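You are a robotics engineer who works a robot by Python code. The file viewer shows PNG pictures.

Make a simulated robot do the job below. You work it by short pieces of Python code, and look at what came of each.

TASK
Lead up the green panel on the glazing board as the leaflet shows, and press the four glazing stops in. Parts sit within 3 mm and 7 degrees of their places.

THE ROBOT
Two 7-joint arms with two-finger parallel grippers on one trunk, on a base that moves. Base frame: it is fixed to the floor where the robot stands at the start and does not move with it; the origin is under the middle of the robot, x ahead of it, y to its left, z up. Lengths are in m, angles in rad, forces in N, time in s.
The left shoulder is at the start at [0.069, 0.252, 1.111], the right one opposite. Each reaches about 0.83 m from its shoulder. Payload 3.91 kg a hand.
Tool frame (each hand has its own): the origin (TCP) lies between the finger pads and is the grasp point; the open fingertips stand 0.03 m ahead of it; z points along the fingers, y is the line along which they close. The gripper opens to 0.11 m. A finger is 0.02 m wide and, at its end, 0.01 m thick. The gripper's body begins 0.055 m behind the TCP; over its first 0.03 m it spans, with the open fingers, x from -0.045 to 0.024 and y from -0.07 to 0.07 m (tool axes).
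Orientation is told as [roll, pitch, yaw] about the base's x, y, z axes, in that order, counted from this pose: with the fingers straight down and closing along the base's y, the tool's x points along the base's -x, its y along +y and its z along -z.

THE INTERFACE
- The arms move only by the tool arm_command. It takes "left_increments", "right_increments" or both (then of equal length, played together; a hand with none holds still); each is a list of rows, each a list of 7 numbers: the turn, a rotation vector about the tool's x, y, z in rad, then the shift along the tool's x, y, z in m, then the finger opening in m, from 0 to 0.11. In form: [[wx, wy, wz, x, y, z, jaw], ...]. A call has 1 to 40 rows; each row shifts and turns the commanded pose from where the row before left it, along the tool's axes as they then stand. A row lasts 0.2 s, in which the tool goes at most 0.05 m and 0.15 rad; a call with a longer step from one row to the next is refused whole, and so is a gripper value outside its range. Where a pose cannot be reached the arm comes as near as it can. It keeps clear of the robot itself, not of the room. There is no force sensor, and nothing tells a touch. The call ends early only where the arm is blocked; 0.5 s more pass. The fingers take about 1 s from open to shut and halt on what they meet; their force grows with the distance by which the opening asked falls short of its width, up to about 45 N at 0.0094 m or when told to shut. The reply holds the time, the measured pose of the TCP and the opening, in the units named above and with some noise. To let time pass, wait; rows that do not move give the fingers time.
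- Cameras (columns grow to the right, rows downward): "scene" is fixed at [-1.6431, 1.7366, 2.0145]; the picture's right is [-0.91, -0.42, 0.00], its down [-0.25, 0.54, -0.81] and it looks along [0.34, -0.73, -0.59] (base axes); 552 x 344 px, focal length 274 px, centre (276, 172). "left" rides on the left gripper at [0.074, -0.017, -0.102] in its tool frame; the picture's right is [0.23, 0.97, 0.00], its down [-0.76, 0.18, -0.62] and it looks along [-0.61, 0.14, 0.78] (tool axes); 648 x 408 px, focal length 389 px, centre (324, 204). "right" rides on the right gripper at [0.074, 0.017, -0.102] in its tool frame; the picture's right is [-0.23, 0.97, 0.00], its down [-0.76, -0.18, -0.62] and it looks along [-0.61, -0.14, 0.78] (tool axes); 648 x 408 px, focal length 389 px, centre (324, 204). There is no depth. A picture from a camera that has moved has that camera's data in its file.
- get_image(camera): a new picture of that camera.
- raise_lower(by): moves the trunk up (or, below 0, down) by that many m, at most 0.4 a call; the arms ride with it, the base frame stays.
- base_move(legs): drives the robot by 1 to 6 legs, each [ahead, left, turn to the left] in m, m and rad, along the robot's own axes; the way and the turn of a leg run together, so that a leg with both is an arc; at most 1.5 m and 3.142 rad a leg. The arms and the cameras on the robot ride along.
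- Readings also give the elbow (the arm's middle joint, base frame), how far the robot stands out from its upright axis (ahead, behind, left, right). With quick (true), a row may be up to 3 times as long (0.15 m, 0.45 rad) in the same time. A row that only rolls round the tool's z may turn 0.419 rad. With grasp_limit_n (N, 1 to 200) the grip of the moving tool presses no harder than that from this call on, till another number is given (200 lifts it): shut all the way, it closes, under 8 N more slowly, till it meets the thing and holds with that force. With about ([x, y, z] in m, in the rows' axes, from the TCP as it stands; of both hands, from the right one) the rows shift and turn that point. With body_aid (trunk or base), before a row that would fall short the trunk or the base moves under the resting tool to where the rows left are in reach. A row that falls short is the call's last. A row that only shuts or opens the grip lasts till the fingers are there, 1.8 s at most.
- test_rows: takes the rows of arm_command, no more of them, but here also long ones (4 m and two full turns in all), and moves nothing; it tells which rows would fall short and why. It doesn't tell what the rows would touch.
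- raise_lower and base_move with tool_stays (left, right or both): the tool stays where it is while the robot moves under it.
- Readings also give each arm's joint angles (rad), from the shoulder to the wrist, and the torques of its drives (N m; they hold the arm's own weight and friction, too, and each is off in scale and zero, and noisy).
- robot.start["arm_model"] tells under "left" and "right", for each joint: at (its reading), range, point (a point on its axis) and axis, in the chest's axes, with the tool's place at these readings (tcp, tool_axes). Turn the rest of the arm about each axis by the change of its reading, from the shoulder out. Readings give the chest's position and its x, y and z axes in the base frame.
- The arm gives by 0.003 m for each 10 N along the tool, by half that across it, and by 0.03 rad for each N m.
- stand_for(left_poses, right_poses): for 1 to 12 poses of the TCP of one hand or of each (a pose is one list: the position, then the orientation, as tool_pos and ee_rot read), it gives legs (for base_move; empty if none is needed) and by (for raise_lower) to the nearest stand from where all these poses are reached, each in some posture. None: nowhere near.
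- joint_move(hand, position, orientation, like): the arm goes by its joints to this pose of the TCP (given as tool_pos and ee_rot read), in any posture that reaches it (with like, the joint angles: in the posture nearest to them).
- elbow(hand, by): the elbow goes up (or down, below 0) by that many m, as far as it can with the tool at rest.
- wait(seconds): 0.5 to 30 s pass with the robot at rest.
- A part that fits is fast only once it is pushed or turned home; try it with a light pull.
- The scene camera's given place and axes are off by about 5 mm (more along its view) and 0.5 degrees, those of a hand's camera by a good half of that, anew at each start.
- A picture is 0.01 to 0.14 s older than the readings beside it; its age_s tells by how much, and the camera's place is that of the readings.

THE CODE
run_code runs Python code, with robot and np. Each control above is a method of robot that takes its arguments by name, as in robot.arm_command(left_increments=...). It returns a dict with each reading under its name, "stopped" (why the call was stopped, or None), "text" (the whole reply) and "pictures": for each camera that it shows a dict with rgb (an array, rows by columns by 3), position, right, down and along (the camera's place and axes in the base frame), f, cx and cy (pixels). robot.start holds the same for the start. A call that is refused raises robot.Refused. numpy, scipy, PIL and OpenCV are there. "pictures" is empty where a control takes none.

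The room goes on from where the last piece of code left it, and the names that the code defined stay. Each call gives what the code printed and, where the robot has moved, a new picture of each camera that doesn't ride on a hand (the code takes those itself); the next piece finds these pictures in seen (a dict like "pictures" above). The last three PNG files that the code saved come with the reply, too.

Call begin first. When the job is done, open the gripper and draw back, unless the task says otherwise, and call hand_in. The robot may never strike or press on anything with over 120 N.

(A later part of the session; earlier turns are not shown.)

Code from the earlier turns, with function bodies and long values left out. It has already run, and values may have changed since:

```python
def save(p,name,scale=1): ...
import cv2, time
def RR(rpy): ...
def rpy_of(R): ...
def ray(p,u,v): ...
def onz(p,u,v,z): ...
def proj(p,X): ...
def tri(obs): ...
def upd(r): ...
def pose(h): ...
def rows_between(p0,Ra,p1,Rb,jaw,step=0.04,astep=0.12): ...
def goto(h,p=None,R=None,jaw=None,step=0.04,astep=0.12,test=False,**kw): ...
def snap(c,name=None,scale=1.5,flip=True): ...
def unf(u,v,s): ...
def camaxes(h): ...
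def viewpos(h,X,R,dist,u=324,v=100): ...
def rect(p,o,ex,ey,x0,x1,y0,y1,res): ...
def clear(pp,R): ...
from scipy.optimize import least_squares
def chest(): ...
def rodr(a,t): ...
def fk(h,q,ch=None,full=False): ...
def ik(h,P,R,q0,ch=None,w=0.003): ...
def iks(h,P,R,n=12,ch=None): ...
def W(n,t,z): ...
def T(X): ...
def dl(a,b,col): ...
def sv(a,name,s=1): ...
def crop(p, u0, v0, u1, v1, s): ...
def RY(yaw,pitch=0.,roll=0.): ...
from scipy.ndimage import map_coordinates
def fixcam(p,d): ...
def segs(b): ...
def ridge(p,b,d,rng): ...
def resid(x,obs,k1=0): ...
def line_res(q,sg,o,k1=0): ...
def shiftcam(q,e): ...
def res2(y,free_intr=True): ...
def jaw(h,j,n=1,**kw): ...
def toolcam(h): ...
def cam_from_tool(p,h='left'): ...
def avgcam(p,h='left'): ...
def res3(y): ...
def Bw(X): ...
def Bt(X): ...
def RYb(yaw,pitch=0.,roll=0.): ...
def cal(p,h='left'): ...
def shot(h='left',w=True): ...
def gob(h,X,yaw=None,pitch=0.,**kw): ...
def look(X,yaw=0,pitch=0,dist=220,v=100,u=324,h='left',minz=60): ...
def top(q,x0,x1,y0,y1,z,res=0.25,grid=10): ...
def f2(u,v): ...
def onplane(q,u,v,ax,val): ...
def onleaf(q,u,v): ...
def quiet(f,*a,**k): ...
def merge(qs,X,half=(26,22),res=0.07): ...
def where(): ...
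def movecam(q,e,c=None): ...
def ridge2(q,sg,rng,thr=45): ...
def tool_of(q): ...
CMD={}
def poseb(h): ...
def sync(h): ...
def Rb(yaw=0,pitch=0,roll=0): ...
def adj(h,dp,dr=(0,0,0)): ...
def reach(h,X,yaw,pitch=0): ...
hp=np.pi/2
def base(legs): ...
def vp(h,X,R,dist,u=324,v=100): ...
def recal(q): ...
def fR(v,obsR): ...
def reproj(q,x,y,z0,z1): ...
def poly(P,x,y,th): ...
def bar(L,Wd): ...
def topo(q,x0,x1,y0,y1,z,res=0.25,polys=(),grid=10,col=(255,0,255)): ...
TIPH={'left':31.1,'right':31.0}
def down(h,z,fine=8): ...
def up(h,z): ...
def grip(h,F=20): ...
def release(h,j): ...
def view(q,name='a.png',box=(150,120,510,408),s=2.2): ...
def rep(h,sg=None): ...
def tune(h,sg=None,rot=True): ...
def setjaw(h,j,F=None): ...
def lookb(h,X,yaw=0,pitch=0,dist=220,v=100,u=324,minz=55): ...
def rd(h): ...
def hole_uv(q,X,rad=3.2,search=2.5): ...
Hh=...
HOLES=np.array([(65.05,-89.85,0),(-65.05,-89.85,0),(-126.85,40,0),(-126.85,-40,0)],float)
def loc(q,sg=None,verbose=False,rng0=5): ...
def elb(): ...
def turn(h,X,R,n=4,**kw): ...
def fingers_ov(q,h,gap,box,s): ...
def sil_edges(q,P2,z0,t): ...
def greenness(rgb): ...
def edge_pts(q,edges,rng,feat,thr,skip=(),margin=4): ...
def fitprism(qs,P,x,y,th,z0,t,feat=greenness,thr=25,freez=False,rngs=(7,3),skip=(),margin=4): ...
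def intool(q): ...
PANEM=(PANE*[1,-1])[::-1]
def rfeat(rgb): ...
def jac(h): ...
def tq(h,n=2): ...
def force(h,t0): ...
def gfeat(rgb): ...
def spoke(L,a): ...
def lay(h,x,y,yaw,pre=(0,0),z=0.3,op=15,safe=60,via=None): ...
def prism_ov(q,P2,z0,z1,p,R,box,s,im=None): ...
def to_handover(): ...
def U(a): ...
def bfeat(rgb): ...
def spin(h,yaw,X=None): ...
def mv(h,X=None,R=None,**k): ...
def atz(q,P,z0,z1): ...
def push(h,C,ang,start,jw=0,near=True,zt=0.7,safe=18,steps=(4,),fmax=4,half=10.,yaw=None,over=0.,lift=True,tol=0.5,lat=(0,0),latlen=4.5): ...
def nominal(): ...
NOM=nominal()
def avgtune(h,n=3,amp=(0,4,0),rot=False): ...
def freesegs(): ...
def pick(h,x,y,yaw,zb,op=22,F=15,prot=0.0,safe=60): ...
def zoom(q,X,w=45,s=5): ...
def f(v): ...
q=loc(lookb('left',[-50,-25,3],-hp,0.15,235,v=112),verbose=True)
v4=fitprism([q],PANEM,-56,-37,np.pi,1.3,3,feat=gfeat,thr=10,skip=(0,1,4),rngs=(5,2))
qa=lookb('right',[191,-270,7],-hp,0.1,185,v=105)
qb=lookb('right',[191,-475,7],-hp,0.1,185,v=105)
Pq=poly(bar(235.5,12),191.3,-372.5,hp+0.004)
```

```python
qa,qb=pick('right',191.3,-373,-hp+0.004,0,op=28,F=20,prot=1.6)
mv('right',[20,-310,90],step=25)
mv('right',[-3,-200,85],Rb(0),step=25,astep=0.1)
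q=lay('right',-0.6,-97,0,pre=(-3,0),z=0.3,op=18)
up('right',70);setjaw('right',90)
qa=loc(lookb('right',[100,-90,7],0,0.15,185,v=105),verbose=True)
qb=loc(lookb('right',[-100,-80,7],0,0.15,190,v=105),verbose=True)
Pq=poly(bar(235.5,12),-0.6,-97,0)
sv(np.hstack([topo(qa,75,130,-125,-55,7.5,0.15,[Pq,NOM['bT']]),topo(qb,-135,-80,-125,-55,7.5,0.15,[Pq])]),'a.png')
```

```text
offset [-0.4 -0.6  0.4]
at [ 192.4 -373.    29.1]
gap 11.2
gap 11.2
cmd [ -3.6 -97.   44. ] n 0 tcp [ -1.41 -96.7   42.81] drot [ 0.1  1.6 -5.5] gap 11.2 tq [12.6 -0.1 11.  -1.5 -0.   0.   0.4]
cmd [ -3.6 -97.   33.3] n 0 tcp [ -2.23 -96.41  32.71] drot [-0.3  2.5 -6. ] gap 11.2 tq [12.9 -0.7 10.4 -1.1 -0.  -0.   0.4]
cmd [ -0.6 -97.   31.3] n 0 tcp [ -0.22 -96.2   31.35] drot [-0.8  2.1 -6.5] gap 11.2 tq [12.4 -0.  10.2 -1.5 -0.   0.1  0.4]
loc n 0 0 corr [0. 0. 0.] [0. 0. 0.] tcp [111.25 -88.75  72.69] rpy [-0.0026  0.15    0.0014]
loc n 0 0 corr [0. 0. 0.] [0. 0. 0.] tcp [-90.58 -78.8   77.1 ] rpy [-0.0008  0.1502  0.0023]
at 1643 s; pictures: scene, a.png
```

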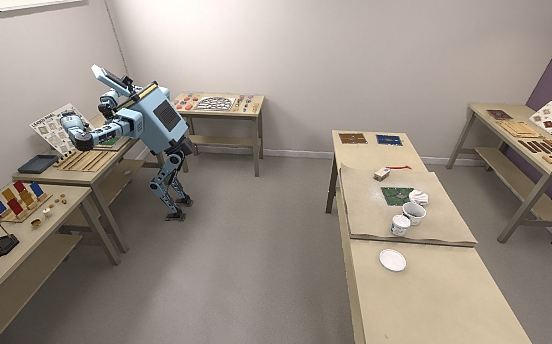

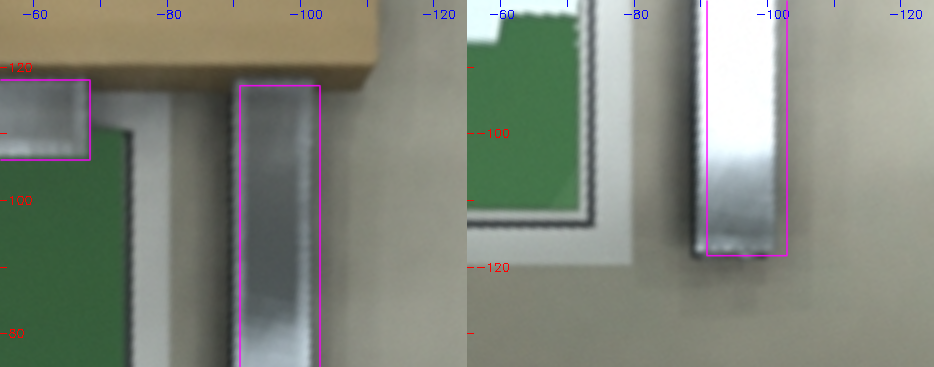

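```python
adj('right',[0.3,0.6,-0.3],[0,1,-3])
q=push('right',(0,-81.3),hp,25.5,jw=106,yaw=-hp,steps=(12,6,3),zt=1.2)
mv('right',[-20,-160,100]);mv('right',[-60,-350,160],Rb())
mv('left',[-40,60,110],Rb(-hp))
def check_right():
    qa=loc(lookb('left',[70,-70,5],-hp,0.15,190,v=105),verbose=True)
    qb=loc(lookb('left',[-80,-65,5],-hp,0.15,200,v=105),verbose=True)
    qc=loc(lookb('left',[0,-60,5],-hp,0.15,250,v=110),verbose=True)
    P=[NOM[k] for k in('bT','bR','sR','bB')]
    return np.hstack([topo(qa,55,125,-100,-50,7.5,0.15,P),topo(qc,-35,35,-100,-25,7.5,0.15,P),topo(qb,-125,-55,-100,-50,7.5,0.15,P)])
sv(check_right(),'a.png')
```

```text
push n 0 (cmd,F,pos,side,z): [(-12.0, -0.0, -13.5, 0.5, 1.7), (-6.0, -0.1, -6.6, 0.5, 1.3), (-3.0, -0.4, -4.5, 0.7, 0.2), (-1.5, -0.2, -1.8, -0.9, 1.8), (-0.5, 0.1, -1.4, 1.7, 0.9), (0.2, 0.0, -1.4, 1.7, 0.9), (0.9, 0.1, 0.3, 0.6, 1.7)]
loc n 0 2 corr [-0.39 -0.58 -0.1 ] [-0.3 -0.3 -0.7] tcp [ 68.66 -78.96  74.53] rpy [-0.0013  0.1487 -1.5716]
loc n 0 3 corr [ 0.55 -0.33  0.19] [-0.3 -1.  -1.6] tcp [-81.17 -71.09  84.52] rpy [-0.0012  0.1485 -1.572 ]
loc n 0 3 corr [-0.27  0.64  0.46] [ 0.4 -0.  -1.3] tcp [ -6.59 -51.3  130.91] rpy [-0.0014  0.1491 -1.572 ]
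at 1678 s; pictures: scene, a.png
```

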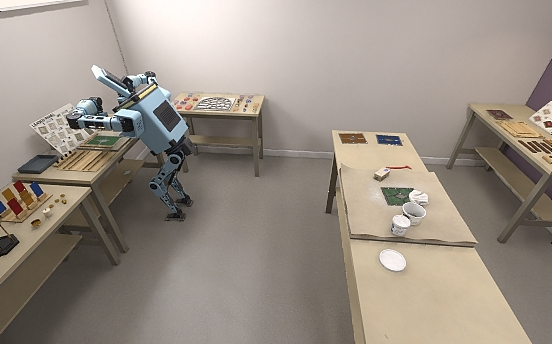

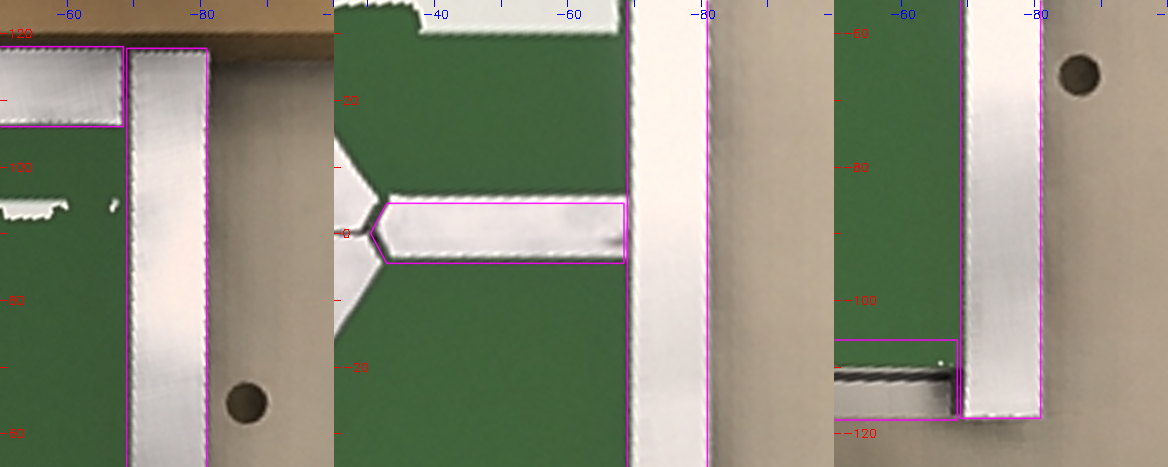

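```python
mv('left',[-60,270,170],Rb())
mv('right',[45,-340,110],Rb(-hp))
qa,qb=pick('right',45.7,-359.4,-hp+0.005,0,op=28,F=20,prot=1.6)
mv('right',[-100,-200,85],Rb(-hp),step=25)
q=lay('right',-132,0,-hp,z=0.3,op=18)
up('right',70);mv('right',[-100,-160,100]);mv('right',[-60,-350,160],Rb())
mv('left',[-80,60,110],Rb(-hp))
def check_bottom(P):
    qa=loc(lookb('left',[-112,50,5],-hp,0.15,200,v=95),verbose=True)
    qb=loc(lookb('left',[-115,-55,5],-hp,0.15,190,v=95),verbose=True)
    return np.hstack([topo(qa,-145,-95,25,90,7.5,0.12,P),topo(qb,-145,-95,-90,-25,7.5,0.12,P)])
sv(check_bottom([poly(bar(137,12),-132,0,hp),NOM['bL'],NOM['bR']]),'a.png')
```

```text
offset [ 0.9 -0.3 -0.4]
at [  45.2 -360.1   29.6]
gap 11.4
gap 11.4
cmd [-132.    0.   44.] n 0 tcp [-133.95   -1.04   43.4 ] drot [ 0.5 -2.8  3. ] gap 11.4 tq [10.1  1.2  9.9 -1.7 -0.1  0.   0.3]
cmd [-132.     0.    33.3] n 0 tcp [-132.9    -0.38   33.23] drot [ 1.  -2.6  2.6] gap 11.4 tq [10.3  1.5  9.4 -1.5 -0.   0.   0.3]
cmd [-132.     0.    31.3] n 0 tcp [-133.71   -0.95   31.17] drot [ 0.2 -2.9  2. ] gap 11.4 tq [ 9.7  0.4 10.  -1.7 -0.  -0.1  0.3]
loc n 0 0 corr [0. 0. 0.] [0. 0. 0.] tcp [-113.19   38.42   84.85] rpy [ 0.0033  0.1518 -1.5669]
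loc n 0 2 corr [ 0.06 -0.7  -0.04] [-0.4 -0.1 -1.7] tcp [-114.31  -68.27   75.68] rpy [ 0.004   0.1516 -1.5692]
at 1724 s; pictures: scene, a.png
```

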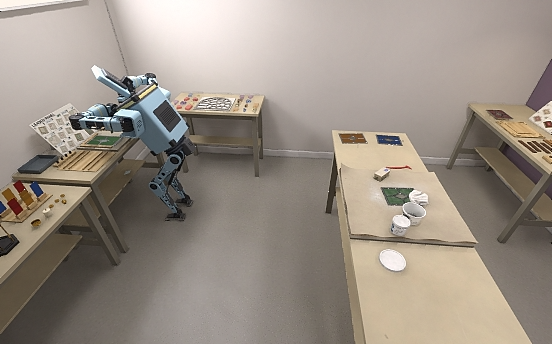

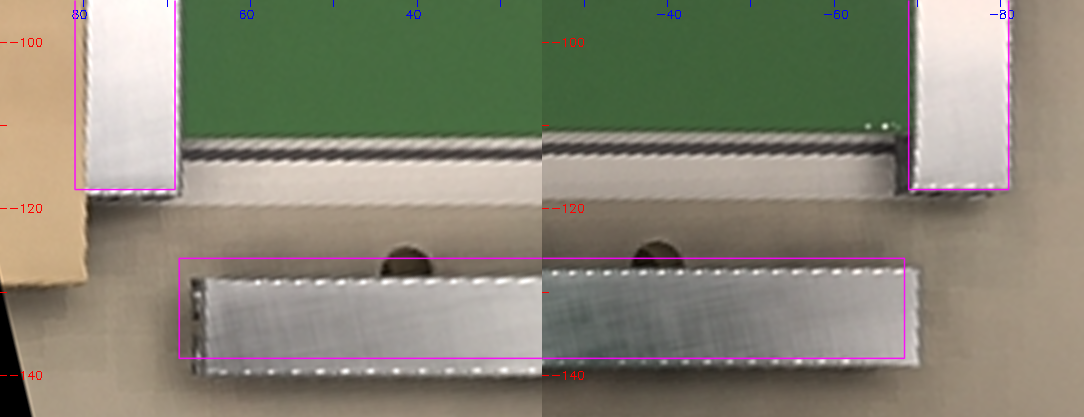

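```python
mv('left',[-60,270,170],Rb())
mv('right',[-140,-100,90],Rb());adj('right',[-1.2,-0.6,-0.2])
q=push('right',(-132.3,0),0,11,jw=70,near=False,steps=(7,4),zt=1.2,lat=(0,-1.8),latlen=7.2,tol=1.0)
mv('right',[-120,-140,100]);mv('right',[-60,-350,160],Rb())
mv('left',[-80,60,110],Rb(-hp))
sv(check_bottom([poly(bar(136.5,12),-126.5,0,hp),NOM['bL'],NOM['bR']]),'a.png')
```

```text
push n 0 (cmd,F,pos,side,z): [(-7.0, 0.1, -7.6, -1.7, 1.5), (-4.0, -0.1, -3.3, 0.3, 0.7), (-1.5, -0.1, -1.1, 0.5, 0.6), (-0.5, -0.1, 0.1, 0.0, 0.7)]
loc n 0 0 corr [0. 0. 0.] [0. 0. 0.] tcp [-111.96   38.78   85.98] rpy [ 0.005   0.1529 -1.5676]
loc n 0 2 corr [ 0.58 -0.51  0.23] [-0.3 -0.5 -1. ] tcp [-114.48  -69.36   75.55] rpy [ 0.006   0.1531 -1.5696]
at 1753 s; pictures: scene, a.png
```

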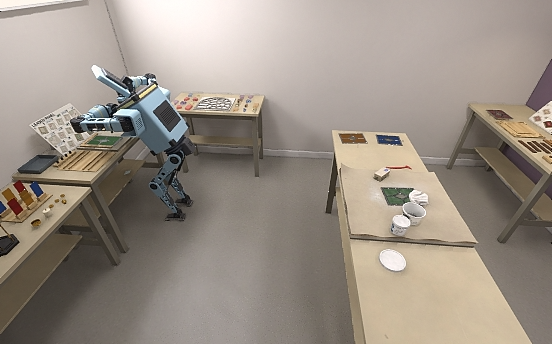

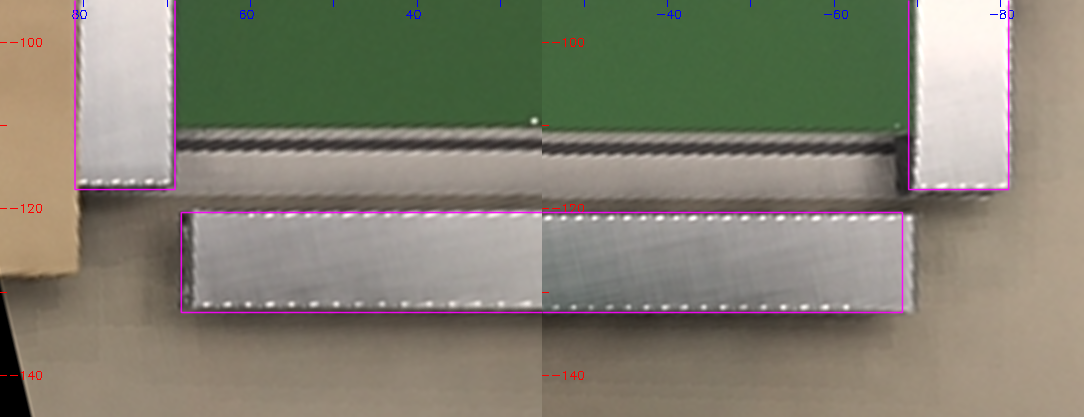

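```python
q=push('left',(-131.5,-68.4),hp,5.5,jw=0,yaw=-hp,steps=(3,),zt=1.2,tol=0.4)
setjaw('left',110)
sv(check_bottom([poly(bar(136.5,12),-126.5,0,hp),NOM['bL'],NOM['bR']]),'a.png')
```

```text
push n 10 (cmd,F,pos,side,z): [(-3.0, 0.1, -2.6, -0.4, 0.4), (-1.5, 0.2, -1.1, -0.5, 0.0), (-0.5, -0.1, 0.1, -0.2, 0.3)]
loc n 0 0 corr [0. 0. 0.] [0. 0. 0.] tcp [-112.08   39.63   86.37] rpy [ 0.004   0.1497 -1.5686]
loc n 0 2 corr [-0.58 -0.57  0.08] [-0.3 -0.5 -1.9] tcp [-114.44  -67.78   76.81] rpy [ 0.0039  0.15   -1.5701]
at 1777 s; pictures: scene, a.png
```

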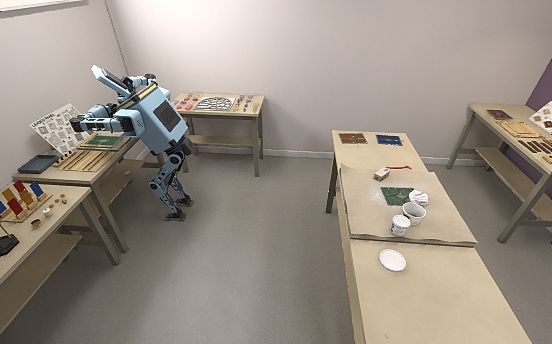

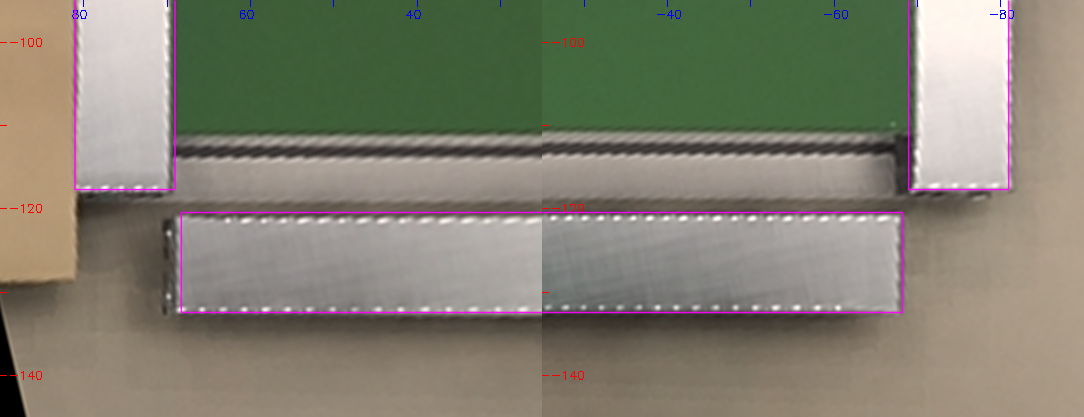

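```python
mv('left',[-60,270,170],Rb())
mv('right',[-140,-100,90],Rb())
q=push('right',(-117.9,0),-0.05,18,jw=96,yaw=0,steps=(12,10,6,3),zt=1.2,tol=0.4)
mv('right',[-120,-140,100]);mv('right',[-60,-350,160],Rb())
mv('left',[-80,60,110],Rb(-hp))
sv(check_bottom([NOM['bB'],NOM['bL'],NOM['bR']]),'a.png')
```

```text
push n 20 (cmd,F,pos,side,z): [(-12.0, 0.1, -11.1, -0.3, 2.1), (-10.0, 0.1, -10.5, 1.5, 1.6), (-6.0, -0.2, -5.6, 0.3, 1.5), (-3.0, 0.0, -2.2, 0.0, 0.1), (-1.5, 0.5, -1.4, -0.0, 0.6), (-0.5, 0.5, -0.5, 0.1, 0.8), (-0.2, 0.3, -0.5, 0.1, 0.8), (0.1, 0.3, -0.4, 0.1, 0.7), (0.4, 0.7, 0.4, 0.2, 0.7)]
loc n 0 2 corr [ 0.08 -0.47 -0.1 ] [-0.  -0.1 -0.9] tcp [-112.03   40.04   86.65] rpy [ 0.0012  0.1542 -1.5684]
loc n 0 3 corr [0.16 0.08 0.49] [-0.2 -1.2 -2.6] tcp [-114.03  -67.58   75.99] rpy [ 0.002   0.1552 -1.5695]
at 1813 s; pictures: scene, a.png
```

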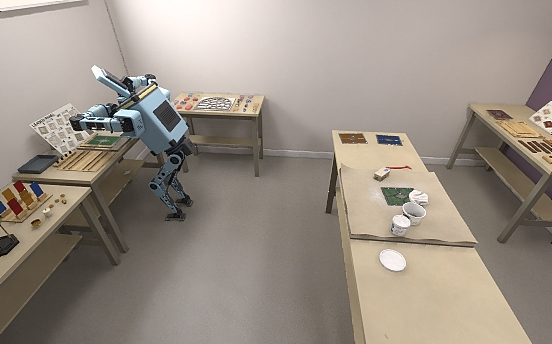

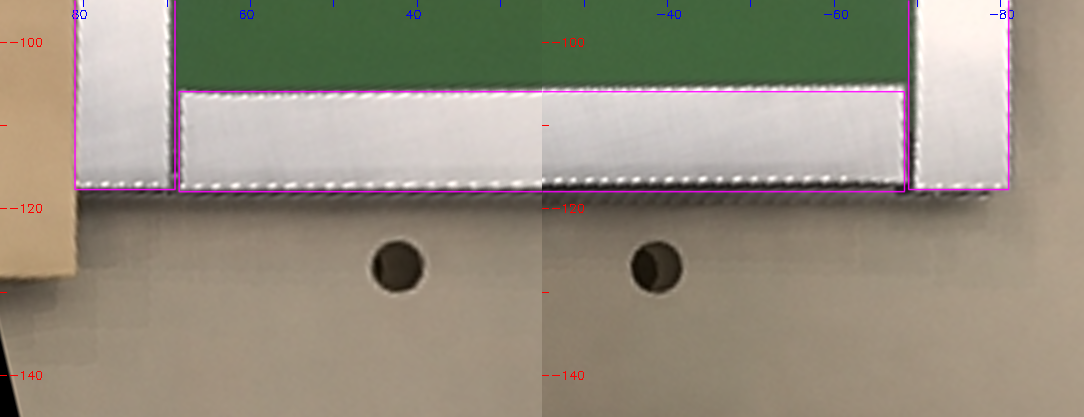

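```python
mv('left',[20,200,130],Rb())
SA=lookb('left',[143,225,15],0,-0.15,190,v=105)
SB=lookb('left',[143,313,15],0,-0.15,190,v=105)
mv('left',[110,290,130],Rb(-0.6))
SC=lookb('left',[143,270,15],-1.2,0.1,230,v=110)
sv(np.hstack([crop(SA,220,220,430,380,3.3),crop(SC,220,220,430,380,3.3)]),'a.png')
for q in(SA,SB,SC): print(q['position'])
```

```text
[ 38.3832 206.8861 176.8884]
[ 39.9589 295.0729 177.6407]
[ 92.5508 333.4591 233.3145]
at 1823 s; pictures: scene, a.png
```

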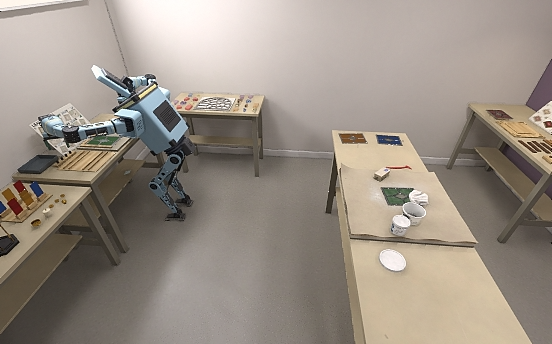

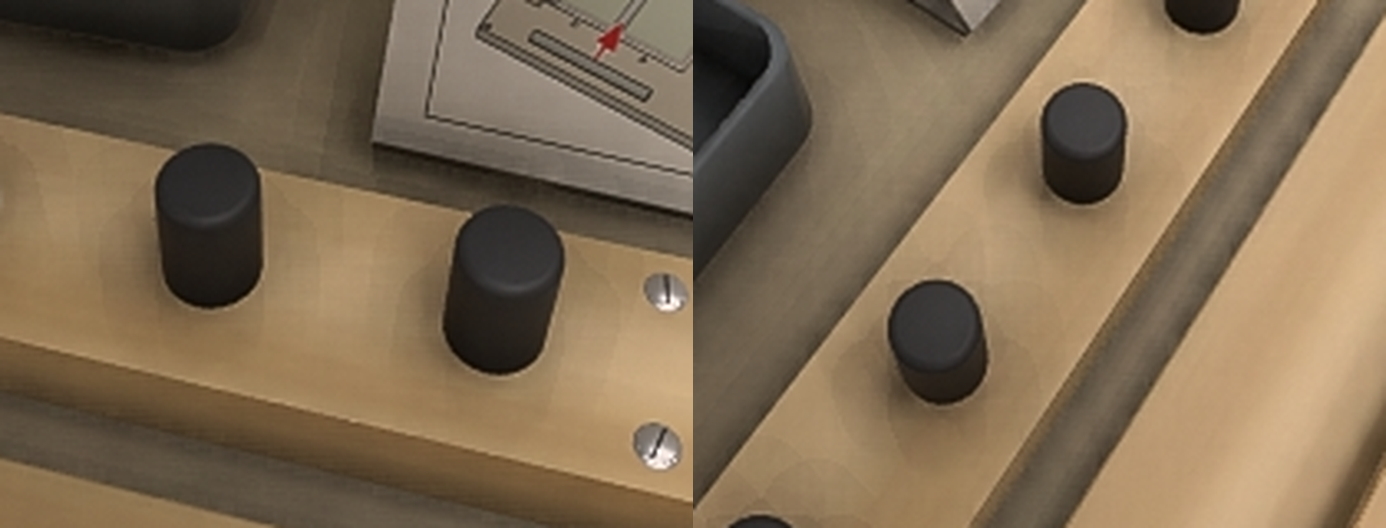

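```python
ANG=np.linspace(0,2*np.pi,24,endpoint=False);DIRS=np.c_[np.cos(ANG),np.sin(ANG)]
def cylpts(x,y,z0,z1,r,fil=1.5):
    a=np.linspace(0,2*np.pi,72,endpoint=False);c=np.c_[np.cos(a),np.sin(a)];P=[]
    for t in(0,0.5,1.0,1.57):
        rr=r-fil+fil*np.cos(t)
        P+= [np.c_[c*rr+[x,y],np.full(72,z1-fil+fil*np.sin(t))],np.c_[c*rr+[x,y],np.full(72,z0+fil-fil*np.sin(t))]]
    return np.vstack(P)
def blob(q,X,thr=85):
    u=proj(q,X)
    if not(20<u[0]<628 and 12<u[1]<396): return None
    g=cv2.resize(q['rgb'][...,0],None,fx=4,fy=4,interpolation=cv2.INTER_CUBIC)
    m=cv2.morphologyEx((g<thr).astype(np.uint8),cv2.MORPH_OPEN,np.ones((9,9),np.uint8))
    n,lab,st,ce=cv2.connectedComponentsWithStats(m);l=lab[int(u[1]*4),int(u[0]*4)]
    if l==0 or st[l,4]>16*3500 or st[l,1]<2: return None
    yy,xx=np.nonzero(lab==l);return (np.c_[xx+.5,yy+.5]/4@DIRS.T).max(0)+0.12
ys=[203,247,291,335];BL_=[]
for q in(SA,SB,SC):
    for i,y in enumerate(ys):
        b=blob(q,[143,y,15])
        if b is not None: BL_.append((q,i,b))
print([i for q,i,b in BL_])
def f(v): return np.concatenate([(proj(q,cylpts(v[3+2*i],v[4+2*i],v[0],v[1],v[2]))@DIRS.T).max(0)-b for q,i,b in BL_])
s=least_squares(f,np.r_[4,28,7.5,np.c_[np.full(4,143),ys].ravel()],loss='soft_l1',f_scale=0.5);vS=s.x;print(vS,np.abs(s.fun.reshape(-1,24)).max(1))
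```

```text
[0, 1, 2, 3, 0, 2, 0, 1, 2]
[ -0.7724  22.201    8.0073 147.7229 203.1697 146.9802 247.9035 147.2536 293.0682 146.8495 337.905 ] [93.3968  0.9273  1.0641  0.6807  1.0739  1.4585  1.8773  0.9853  3.1085]
at 1823 s; pictures: none, as the robot has not moved
```

```python
def take_stop(y,x=147.2,F=30):
    h='left';mv(h,[x,y,90],Rb());setjaw(h,28);E=[]
    for z in (75,68,62):
        mv(h,[x,y,z],step=15);q=shot(h);E.append(tool_of(q)[0]-CMD[h][0])
    e=np.mean(E,0);adj(h,0.8*e);print('offset',e.round(1))
    mv(h,[x,y,TIPH[h]+9.0],step=4);qa=shot(h);print('at',tool_of(qa)[0].round(1))
    t0=tq(h,3);g=grip(h,F);out=[]
    for dz in (2,5,9,14,20,28):
        mv(h,[x,y,TIPH[h]+9.0+dz],step=1.5);out.append((dz,round(float(poseb(h)[0][2]-CMD[h][0][2]),1),force(h,t0).round(1).tolist()))
    print(out)
    mv(h,[x-20,y,100],step=15);qb=shot(h);print('gap',qb['gap'])
    return qa,qb
qa,qb=take_stop(203.0)
sv(np.hstack([crop(x,250,180,410,380,3) for x in(qa,qb)]),'a.png')
```

```text
offset [-0.2  1.7  0.3]
at [147.4 202.4  40.4]
gap 14.5
[(2, -0.6, [-0.1, -0.0, -0.4]), (5, -2.2, [-0.2, 0.0, 0.2]), (9, -0.7, [-0.2, 0.0, -0.3]), (14, -0.6, [-0.2, -0.1, 0.3]), (20, -0.7, [-0.0, 0.1, 0.9]), (28, -1.3, [-0.1, 0.0, 0.2])]
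gap 0.0145
at 1849 s; pictures: scene, a.png
```

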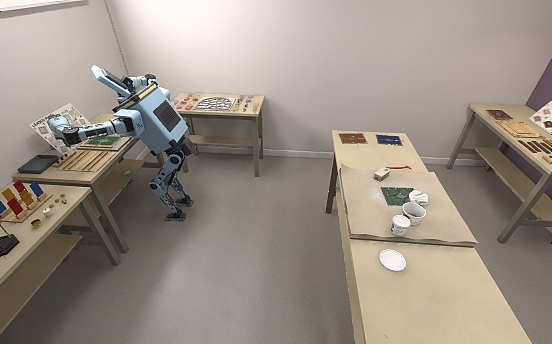

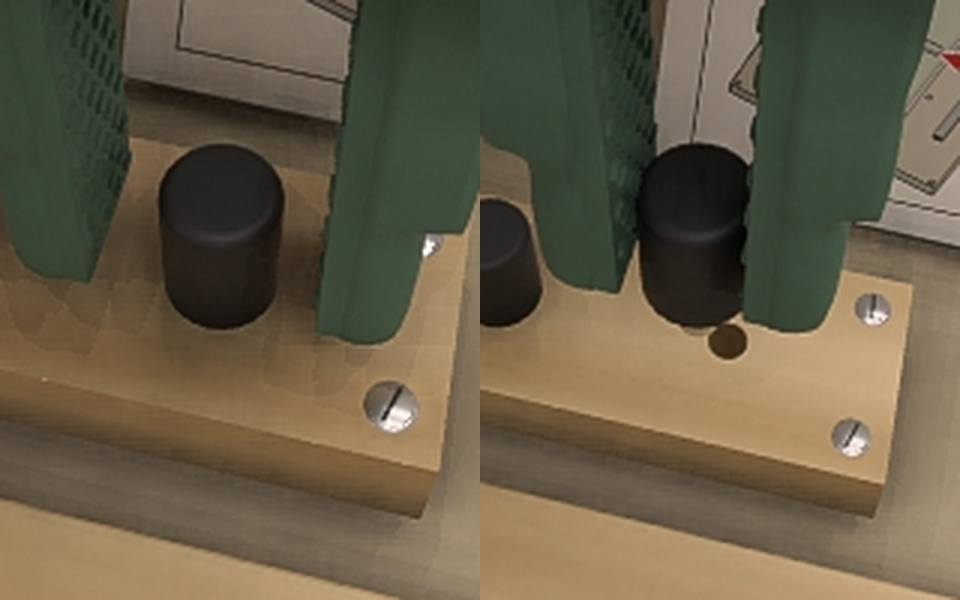

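```python
def inhand_stop(q):
    t=intool(q);b=blob(t,[0,0,-28],thr=75)
    s=least_squares(lambda v:(proj(t,cylpts(v[0],v[1],v[2],v[2]+23,8))@DIRS.T).max(0)-b,[0,0,-41],loss='soft_l1',f_scale=0.5);print('stop in hand',s.x.round(2),np.abs(s.fun).max().round(1));return s.x
vs=inhand_stop(qa)
def hole_rel(q,Hh):
    "true TCP from the sighted hole, taking the hand's tilt and height as located"
    o=hole_uv(q,Hh,search=4)
    return None if o is None else q['tcp'][:2]-o[1]
mv('left',[100,60,100],step=30)
Hh=HOLES[0];mv('left',[Hh[0],Hh[1],100],Rb(),step=30)
for z in (100,92,85):
    mv('left',[Hh[0],Hh[1],z],step=8);q=loc(shot());print(z,q['n'],(q['tcp']-CMD['left'][0]).round(2),hole_rel(q,Hh),(rpy_of(q['R'])*1000).round(1))
sv(crop(q,230,180,430,408,2.6),'a.png')
```

```text
Traceback (most recent call last):
  File "code126", line 5, in <module>
    vs=inhand_stop(qa)
  File "code126", line 4, in inhand_stop
    s=least_squares(lambda v:(proj(t,cylpts(v[0],v[1],v[2],v[2]+23,8))@DIRS.T).max(0)-b,[0,0,-41],loss='soft_l1',f_scale=0.5);print('stop in hand',s.x.round(2),np.abs(s.fun).max().round(1));return s.x
  File "code126", line 4, in <lambda>
    s=least_squares(lambda v:(proj(t,cylpts(v[0],v[1],v[2],v[2]+23,8))@DIRS.T).max(0)-b,[0,0,-41],loss='soft_l1',f_scale=0.5);print('stop in hand',s.x.round(2),np.abs(s.fun).max().round(1));return s.x
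                             ~~~~~~~~~~~~~~~~~~~~~~~~~~~~~~~~~~~~~~~~~~~~~~~~~~~~~~~~^~
TypeError: unsupported operand type(s) for -: 'float' and 'NoneType'
at 1849 s; pictures: none, as the robot has not moved
```

```python
def inhand_stop(q):
    t=intool(q);g=q['rgb'][...,0].astype(float);v=np.array([0,0,-41.2]);ss=np.arange(-7,7.01,0.25)
    for it in range(3):
        uv=proj(t,cylpts(v[0],v[1],v[2],v[2]+23,8));ob_=[]
        for k,d in enumerate(DIRS):
            p=uv[np.argmax(uv@d)];pr=map_coordinates(g,[p[1]+ss*d[1]-.5,p[0]+ss*d[0]-.5],order=1)
            dd=pr[8:]-pr[:-8];i=np.argmax(dd)
            if dd[i]<35 or i<4 or i>len(dd)-5: continue
            w=np.clip(dd[i-4:i+5]-0.5*dd[i],0,None);ob_.append((k,p@d+(w*ss[i:i+9]).sum()/w.sum()))
        ks=[k for k,b in ob_];bs=np.array([b for k,b in ob_])
        s=least_squares(lambda v:np.r_[(proj(t,cylpts(v[0],v[1],v[2],v[2]+23,8))@DIRS[ks].T).max(0)-bs,(v[2]+41.2)*0.7],v,loss='soft_l1',f_scale=0.4);v=s.x
    print('stop in hand',v.round(2),len(ks),np.abs(s.fun).max().round(1));return v
vs0=inhand_stop(qa);vs=inhand_stop(qb)
def hole_rel(q,Hh):
    o=hole_uv(q,Hh,search=4)
    return None if o is None else (q['tcp'][:2]-o[1]-CMD[q['hand']][0][:2]).round(2)
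mv('left',[100,60,100],step=30)
Hh=HOLES[0];mv('left',[Hh[0],Hh[1],100],Rb(),step=30)
for z in (100,92,85):
    mv('left',[Hh[0],Hh[1],z],step=8);q=loc(shot());print(z,q['n'],(q['tcp']-CMD['left'][0]).round(2),hole_rel(q,Hh),(rpy_of(q['R'])*1000).round(1))
vs=inhand_stop(q)
sv(crop(q,230,180,430,408,2.6),'a.png')
```

```text
stop in hand [  0.89  -0.24 -42.18] 23 0.7
stop in hand [  1.36   0.46 -42.78] 16 3.5
100 10 [ 1.14 -0.57 -2.02] [ 1.14 -0.59] [ 0.1 -2.7 -1.1]
92 10 [ 0.93 -0.75 -0.74] [ 0.92 -0.75] [ 0.4 -2.9 -1.4]
85 10 [ 0.95 -0.65 -0.76] [ 0.94 -0.65] [-0.4 -2.3 -1.4]
stop in hand [  1.25   0.46 -42.66] 18 3.5
at 1855 s; pictures: scene, a.png
```

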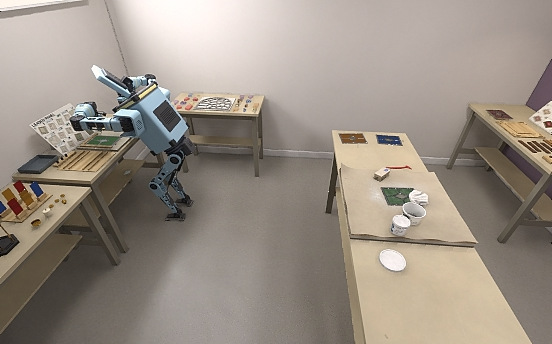

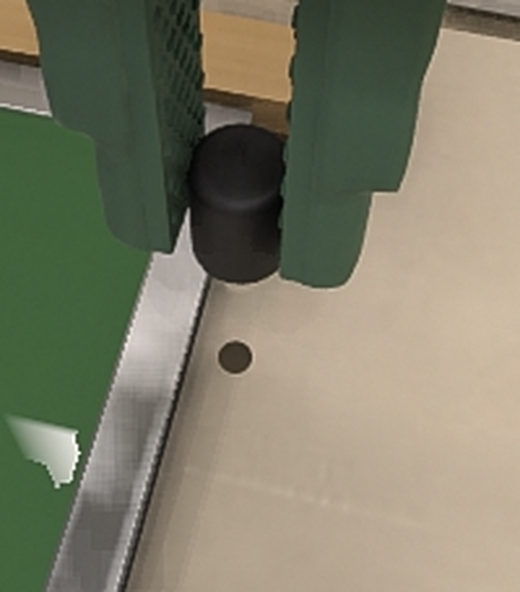

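```python
adj('left',[0.95,-0.65,-0.8])
def descend(xy,zs,t0,stopF=4,h='left'):
    out=[]
    for z in zs:
        mv(h,[xy[0],xy[1],z],step=1.5);q=shot(h);p=tool_of(q)[0];F=force(h,t0)
        out.append((z,(p-CMD[h][0]).round(1).tolist(),F.round(1).tolist()));print(out[-1])
        if p[2]-z>2.2 and -F[2]>stopF: break
    return q
xy=Hh[:2]-[0.3,0]
mv('left',[*xy,76],step=5);q=loc(shot());print(hole_rel(q,Hh))
mv('left',[*xy,60],step=4);t0=tq('left',4)
q=descend(xy,[55,52,50,48,46,44,42,40,38],t0)
sv(crop(q,230,180,430,408,2.6),'a.png')
```

```text
[0.28 0.35]
(55, [0.4, 0.5, -0.3], [-0.1, 0.1, -0.5])
(52, [0.1, 0.4, -0.7], [0.2, 0.1, -0.2])
(50, [0.3, 0.3, -0.9], [0.2, 0.2, -0.6])
(48, [0.6, 1.6, -2.2], [-0.1, 0.1, -0.9])
(46, [0.6, 0.8, -0.5], [-0.1, -0.1, -0.4])
(44, [1.3, 0.4, -0.8], [-0.3, 0.2, -0.3])
(42, [1.0, 1.1, -2.1], [-0.1, 0.1, -1.0])
(40, [0.4, 0.5, 0.4], [-0.4, -0.0, -2.5])
(38, [0.2, 0.2, 2.5], [-0.0, -0.4, -6.4])
at 1875 s; pictures: scene, a.png
```

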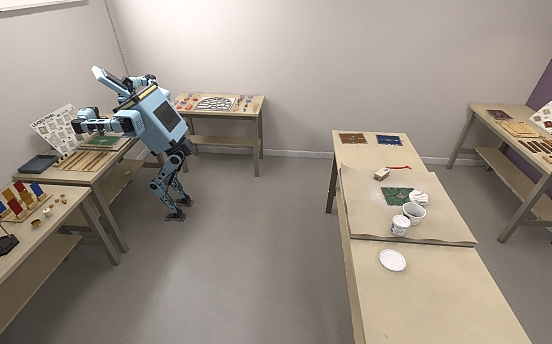

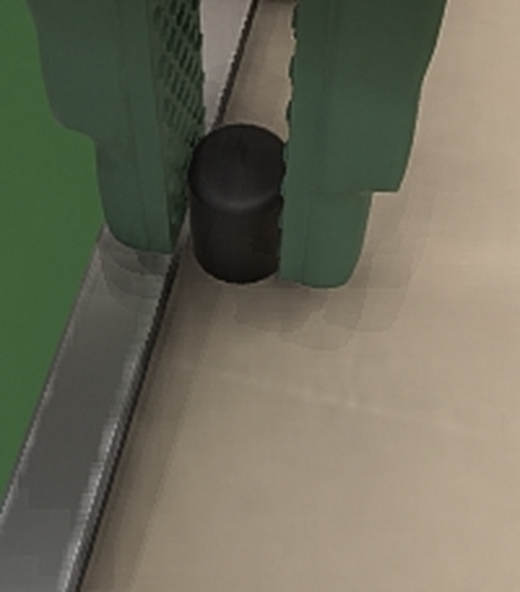

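```python
def press(xy,zs,t0,h='left'):
    for z in zs:
        mv(h,[xy[0],xy[1],z],step=1.0);q=shot(h);p=tool_of(q)[0];F=force(h,t0);print(z,'tcp',p.round(2),'F',F.round(1))
    return q
q=press(xy,[36,34,32,36,40,41.5,42.5],t0)
inhand_stop(q)
```

```text
36 tcp [ 64.91 -89.73  40.53] F [ 0.4 -1.  -9.6]
34 tcp [ 64.93 -89.69  40.46] F [  0.4  -1.7 -12.5]
32 tcp [ 64.8  -89.42  40.27] F [  1.1  -2.3 -16. ]
36 tcp [ 64.83 -89.47  40.29] F [ 0.4 -1.  -8.7]
40 tcp [ 64.36 -89.81  39.84] F [-0.4  0.2 -2.3]
41.5 tcp [ 64.34 -89.81  39.82] F [-0.2  0.4 -0.5]
42.5 tcp [ 64.37 -89.82  39.81] F [0.3 0.3 2. ]
stop in hand [  1.02   0.34 -42.2 ] 15 3.7
at 1886 s; pictures: scene
```

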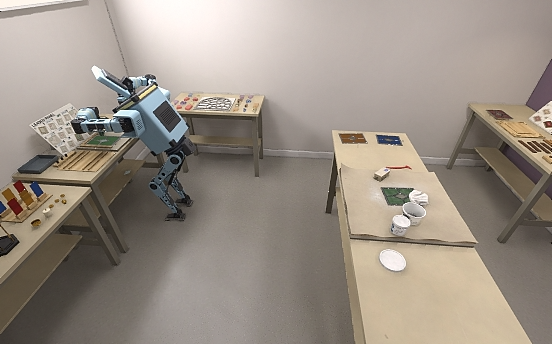

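```python
q=press(xy,[43.5,44.5,41],t0)
```

```text
43.5 tcp [ 64.36 -89.77  39.84] F [0.5 0.3 4.4]
44.5 tcp [ 64.5  -89.28  44.23] F [-0.1 -0.  -1.1]
41 tcp [ 64.82 -89.65  39.1 ] F [ 0.2  0.2 -0.6]
at 1892 s; pictures: scene
```

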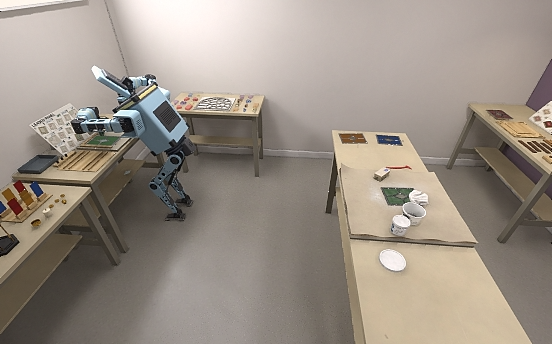

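```python
q=press(xy,[37,34,31,36,40,41.5,42.5,40.5],t0)
setjaw('left',26);up('left',90)
q=loc(lookb('left',[65,-88,8],-hp,-0.1,190,v=105),verbose=True)
def cyl_ov(q,X,box,s,z0=0,z1=23):
    im=crop(q,*box,s).copy()
    for Hh in X:
        uv=(np.array([648,408])-proj(q,cylpts(Hh[0],Hh[1],z0,z1,8))-box[:2])*s-.5
        hull=cv2.convexHull(np.round(uv*16).astype(np.int32));cv2.polylines(im,[hull],True,(255,0,255),1,cv2.LINE_AA,4)
    return im
q2_=loc(lookb('left',[65,-88,8],0,-0.35,190,v=105),verbose=True)
sv(np.hstack([cyl_ov(q,HOLES[:1],(270,250,380,360),5),cyl_ov(q2_,HOLES[:1],(270,250,380,360),5)]),'a.png')
```

```text
37 tcp [ 64.8  -89.73  39.07] F [ 0.4 -0.9 -7.7]
34 tcp [ 64.86 -89.4   39.62] F [  0.5   0.1 -12. ]
31 tcp [ 64.68 -89.57  39.04] F [  1.4  -2.9 -16.5]
36 tcp [ 64.74 -89.57  39.01] F [ 1.  -1.4 -8.9]
40 tcp [ 64.8  -89.55  39.02] F [-0.2 -0.1 -3. ]
41.5 tcp [ 65.08 -89.31  39.61] F [0.2 0.4 2.1]
42.5 tcp [ 65.1  -89.29  39.58] F [0.7 0.5 4.7]
40.5 tcp [ 65.11 -89.28  39.59] F [ 0.  -0.1  0.1]
loc n 0 1 corr [ 0.67  0.13 -0.5 ] [ 0.1 -0.9 -0.1] tcp [ 64.49 -78.95  76.42] rpy [ 0.0038 -0.0927 -1.5676]
loc n 0 0 corr [0. 0. 0.] [0. 0. 0.] tcp [ 38.2  -88.66  72.89] rpy [ 0.002  -0.3561  0.0022]
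at 1915 s; pictures: scene, a.png
```

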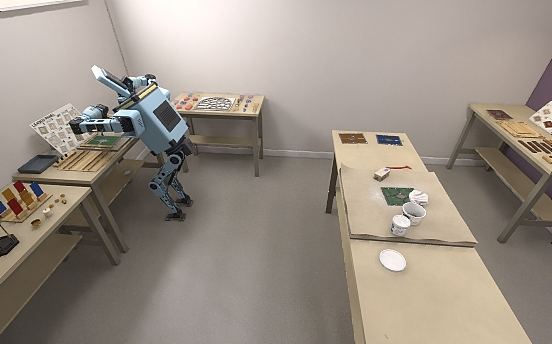

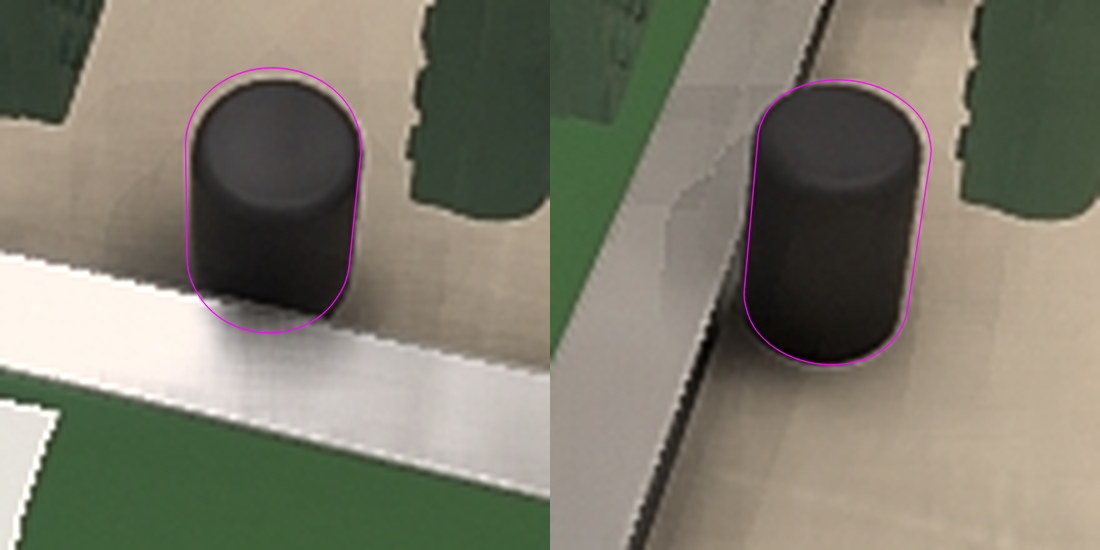

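```python
def set_stop(Hh,yaw=0):
    h='left';xy=Hh[:2]-0.3*U(yaw)
    mv(h,[*xy,100],Rb(yaw),step=30);E=[]
    for z in (92,85,78):
        mv(h,[*xy,z],step=8);q=loc(shot());o=hole_rel(q,Hh);print(z,q['n'],(q['tcp']-CMD[h][0]).round(2),o)
        if o is not None: E.append([*o,(q['tcp']-CMD[h][0])[2]])
    assert len(E)>=2 and q['gap']>0.013
    adj(h,np.mean(E[-2:],0));mv(h,[*xy,60],step=4);t0=tq(h,4)
    for z in (55,52,50,48,46,44,42):
        mv(h,[*xy,z],step=1.5);F=force(h,t0);dz=tool_of(shot())[0][2]-z
        if -F[2]>3 and dz>1: print('blocked at',z,dz,F);mv(h,[*xy,58],step=2);return False
    for z in (39,36,33,31,35,38.5):
        mv(h,[*xy,z],step=1.0)
        if z in(39,31): print(z,'tcp',tool_of(shot())[0].round(1),'F',force(h,t0).round(1))
    z=38.5
    for i in range(7):
        z+=0.8;mv(h,[*xy,z],step=1);F=force(h,t0);zz=tool_of(shot())[0][2]
        if F[2]>2.2: break
    print('pull: cmd',round(z,1),'tcp z',round(zz,1),'F',F.round(1))
    mv(h,[*xy,z-1.6],step=1)
    if F[2]>2.2: setjaw(h,26);up(h,95);return True
    return False
mv('left',[40,100,110],Rb())
qa,qb=take_stop(248.0);inhand_stop(qa)
mv('left',[60,100,100],step=30)
print(set_stop(HOLES[1]))
```

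```text
offset [-0.8  1.   0.8]
at [145.9 247.1  40.2]
gap 14.5
[(2, 0.3, [0.2, -0.1, 1.1]), (5, -0.6, [0.1, 0.1, 0.5]), (9, 0.1, [0.2, -0.0, 0.7]), (14, -1.7, [0.3, -0.1, 0.1]), (20, -2.2, [-0.0, -0.1, 0.8]), (28, -1.1, [0.0, 0.1, 0.4])]
gap 0.0145
stop in hand [  1.41   0.06 -42.43] 23 0.9
92 10 [-0.8  -1.19 -2.61] [-0.81 -1.18]
85 10 [-0.32 -1.13 -3.57] [-0.34 -1.14]
78 10 [ 0.23 -1.2  -3.82] [ 0.22 -1.21]
39 tcp [-63.7 -89.3  41.1] F [ 2.3  0.1 -0.7]
31 tcp [-65.4 -89.6  39.4] F [  3.3  -2.5 -15.1]
pull: cmd 40.1 tcp z 39.6 F [2.2 1.  2.7]
True
at 1972 s; pictures: scene
```

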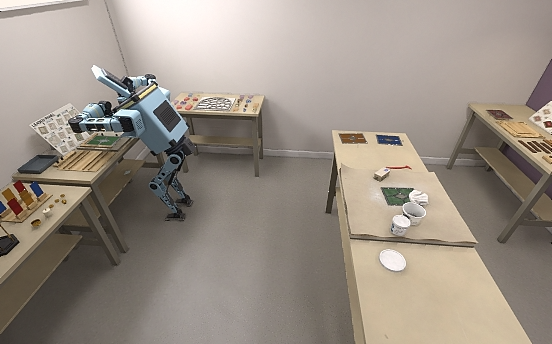

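```python
def set_stop(Hh,off,yaw=0):
    h='left';xy=Hh[:2]-off*U(yaw)
    mv(h,[*xy,95],Rb(yaw),step=30);E=[]
    for z in (90,84,78):
        mv(h,[*xy,z],step=8);q=loc(shot());o=hole_rel(q,Hh);print(z,q['n'],(q['tcp']-CMD[h][0]).round(2),o)
        if o is not None: E.append([*o,(q['tcp']-CMD[h][0])[2]])
    assert len(E)>=2 and q['gap']>0.013
    adj(h,np.mean(E[-2:],0));mv(h,[*xy,60],step=4);t0=tq(h,4)
    for z in (55,52,50,48,46,44,42):
        mv(h,[*xy,z],step=1.5);F=force(h,t0);dz=tool_of(shot())[0][2]-z
        if -F[2]>3 and dz>1: print('blocked at',z,dz,F);mv(h,[*xy,58],step=2);return False
    for z in (39,36,33,31,35,38.5):
        mv(h,[*xy,z],step=1.0)
        if z in(39,31): print(z,'tcp',tool_of(shot())[0].round(1),'F',force(h,t0).round(1))
    z=38.5
    for i in range(7):
        z+=0.7;mv(h,[*xy,z],step=1);F=force(h,t0);zz=tool_of(shot())[0][2]
        if F[2]>2.4: break
    print('pull: cmd',round(z,1),'tcp z',round(zz,1),'F',F.round(1))
    mv(h,[*xy,z-1.6],step=1)
    if F[2]>2.4: setjaw(h,26);up(h,95);return True
    return False
mv('left',[40,100,110],Rb())
qa,qb=take_stop(293.0);v=inhand_stop(qa);off=v[0]-0.55*(-v[2]-41.2)
mv('left',[20,100,100],step=30)
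print(off,set_stop(HOLES[3],off))
```

```text
offset [-0.9  1.2  4.1]
at [147.6 294.3  40.5]
gap 14.5
[(2, -0.2, [-0.1, 0.3, -0.2]), (5, -0.6, [-0.2, 0.1, 0.3]), (9, -0.7, [-0.3, 0.0, 0.2]), (14, -1.4, [-0.2, 0.1, 0.0]), (20, 0.1, [-0.2, 0.0, -0.0]), (28, 0.8, [-0.2, -0.1, -0.3])]
gap 0.0145
stop in hand [ -0.2   -0.8  -42.79] 23 1.1
90 20 [ 1.07 -1.09 -2.56] [ 1.02 -1.12]
84 20 [ 1.03 -1.23 -3.19] [ 1.   -1.24]
78 20 [ 1.09 -0.18 -2.84] [ 1.01 -0.22]
39 tcp [-124.7  -40.    40.9] F [-0.1  0.  -1. ]
31 tcp [-125.7  -39.9   39.8] F [  0.7  -2.6 -16.6]
pull: cmd 39.9 tcp z 39.5 F [0.  0.5 3.1]
-1.0745980282144336 True
at 2029 s; pictures: scene
```

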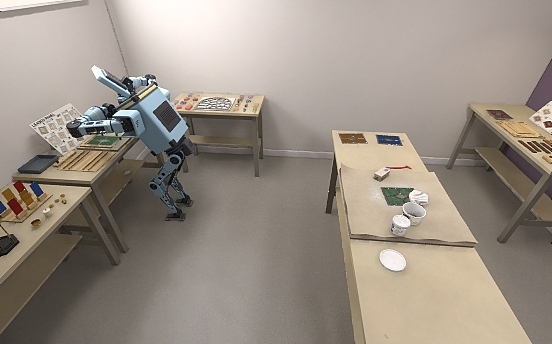

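```python
mv('left',[40,150,110],Rb())
qa,qb=take_stop(338.0,x=147.0);v=inhand_stop(qa);off=v[0]-0.55*(-v[2]-41.2)
mv('left',[20,150,105],step=30)
print(mv('left',[-127,40,95],test=True))
print(off,set_stop(HOLES[2],off))
```

```text
offset [-1.2  1.2  3.1]
at [146.3 338.1  40.5]
gap 14.3
[(2, 0.3, [-0.3, -0.0, 0.1]), (5, 0.6, [-0.2, 0.2, 0.1]), (9, -0.0, [-0.1, 0.2, -0.0]), (14, -0.4, [-0.2, 0.0, 0.4]), (20, 0.8, [-0.2, -0.1, 0.1]), (28, -0.6, [-0.0, -0.1, 0.1])]
gap 0.0143
stop in hand [  1.74  -0.08 -42.83] 22 1.1
every row is in reach
90 10 [ 0.14 -0.71 -1.9 ] [ 0.14 -0.72]
84 10 [ 0.32 -0.86 -2.48] [ 0.31 -0.87]
78 10 [-0.28 -0.99 -2.02] [-0.28 -0.98]
39 tcp [-128.    40.6   40.3] F [ 0.6 -0.8 -3.3]
31 tcp [-127.6   40.1   38.7] F [  1.1  -2.5 -17.4]
pull: cmd 39.2 tcp z 39.0 F [-0.   0.6  3.3]
0.8405226967230398 True
at 2087 s; pictures: scene
```

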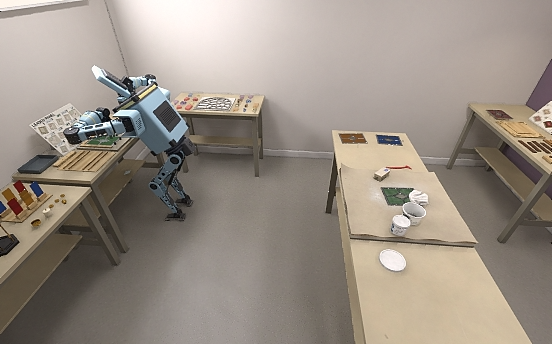

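```python
h='left';xy=HOLES[1][:2]
mv(h,[*xy,85],Rb());avgtune(h,3,(0,0,-5));setjaw(h,26)
mv(h,[*xy,60],step=8);avgtune(h,2,(0,0,4))
mv(h,[*xy,41],step=3);t0=tq(h,4);grip(h,30);print(force(h,t0).round(1))
for z in (37,33,37,41):
    mv(h,[*xy,z],step=1);print(z,tool_of(shot())[0].round(1),force(h,t0).round(1))
z=41
for i in range(6):
    z+=0.6;mv(h,[*xy,z],step=1);F=force(h,t0);print(round(z,1),tool_of(shot())[0].round(1),F.round(1))
    if F[2]>2.6: break
mv(h,[*xy,z-1.8],step=1);setjaw(h,26);up(h,100);setjaw(h,110)
qa=lookb('left',[45,0,5],0,0.25,270,v=112);qb=lookb('left',[-60,0,5],-hp,0.2,300,v=118)
sv(np.hstack([topo(qa,-10,135,-110,100,7.5,0.3,list(NOM.values())),topo(qb,-140,5,-110,100,7.5,0.3,list(NOM.values()))]),'a.png')
```

```text
left avg offset [ 0.6 -1.1 -0.2  2.1 -2.7  1.7]
left avg offset [ 0.4  1.5  0.3  1.2 -3.2  2.1]
gap 14.4
[ 0.2 -2.8 -0. ]
37 [-65.2 -88.7  40.4] [ 2.5 -4.  -7.8]
33 [-64.8 -89.1  40.5] [  0.8  -5.6 -17. ]
37 [-64.8 -89.1  40.4] [ 1.  -4.  -9.2]
41 [-65.9 -89.1  40.8] [ 0.2 -2.4 -0.1]
41.6 [-65.8 -89.1  40.8] [ 0.4 -2.4 -0.1]
42.2 [-65.8 -89.1  40.8] [-0.1 -2.2  2.3]
42.8 [-65.8 -89.1  40.8] [ 0.3 -2.3  1.8]
43.4 [-65.8 -89.1  40.8] [ 0.1 -2.4  3.9]
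at 2123 s; pictures: scene, a.png
```

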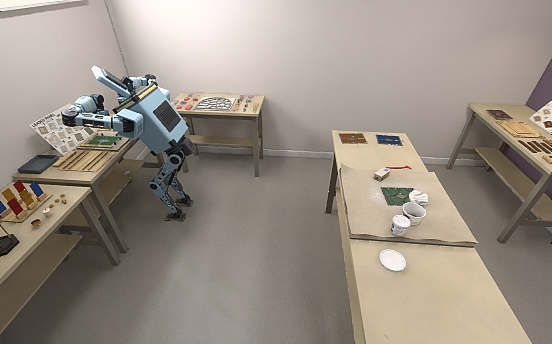

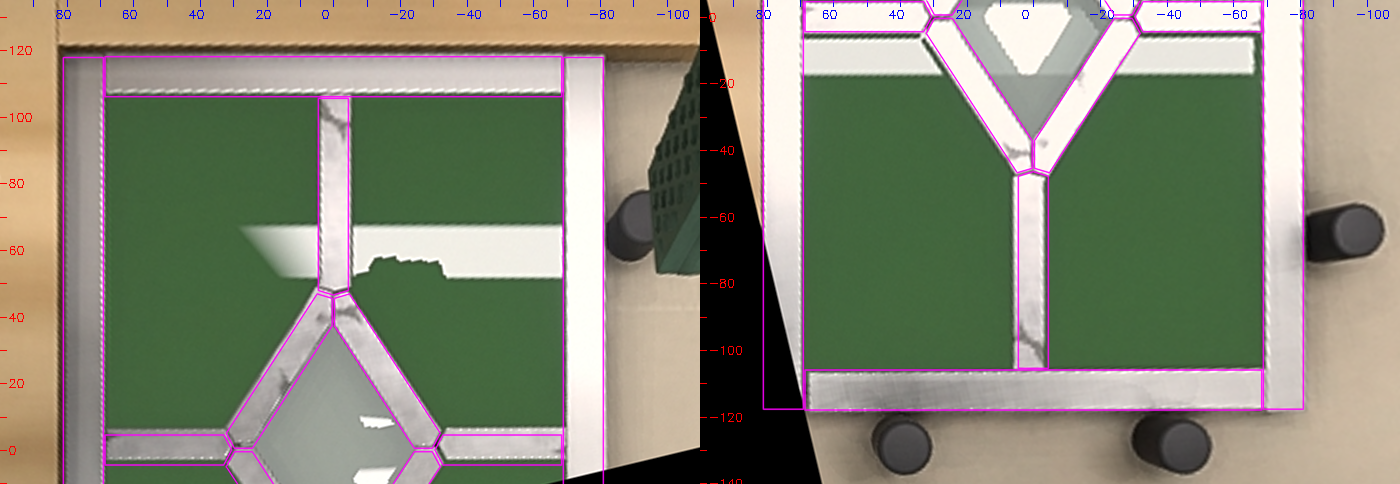

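```python
q=lookb('left',[-10,-5,5],-hp,-0.25,340,v=118)
sv(crop(q,110,150,540,408,3),'a.png')
mv('left',[-60,250,240],Rb());setjaw('right',110);mv('right',[-60,-400,240],Rb())
r=upd(robot.wait(seconds=2));print(r['left_finger_gap'],r['right_finger_gap'],Bt(r['left_tool_pos']),Bt(r['right_tool_pos']))
```

```text
0.11 0.1101 [-62.2206 248.4661 240.9719] [ -61.1336 -398.3672  239.5719]
at 2132 s; pictures: scene, a.png
```

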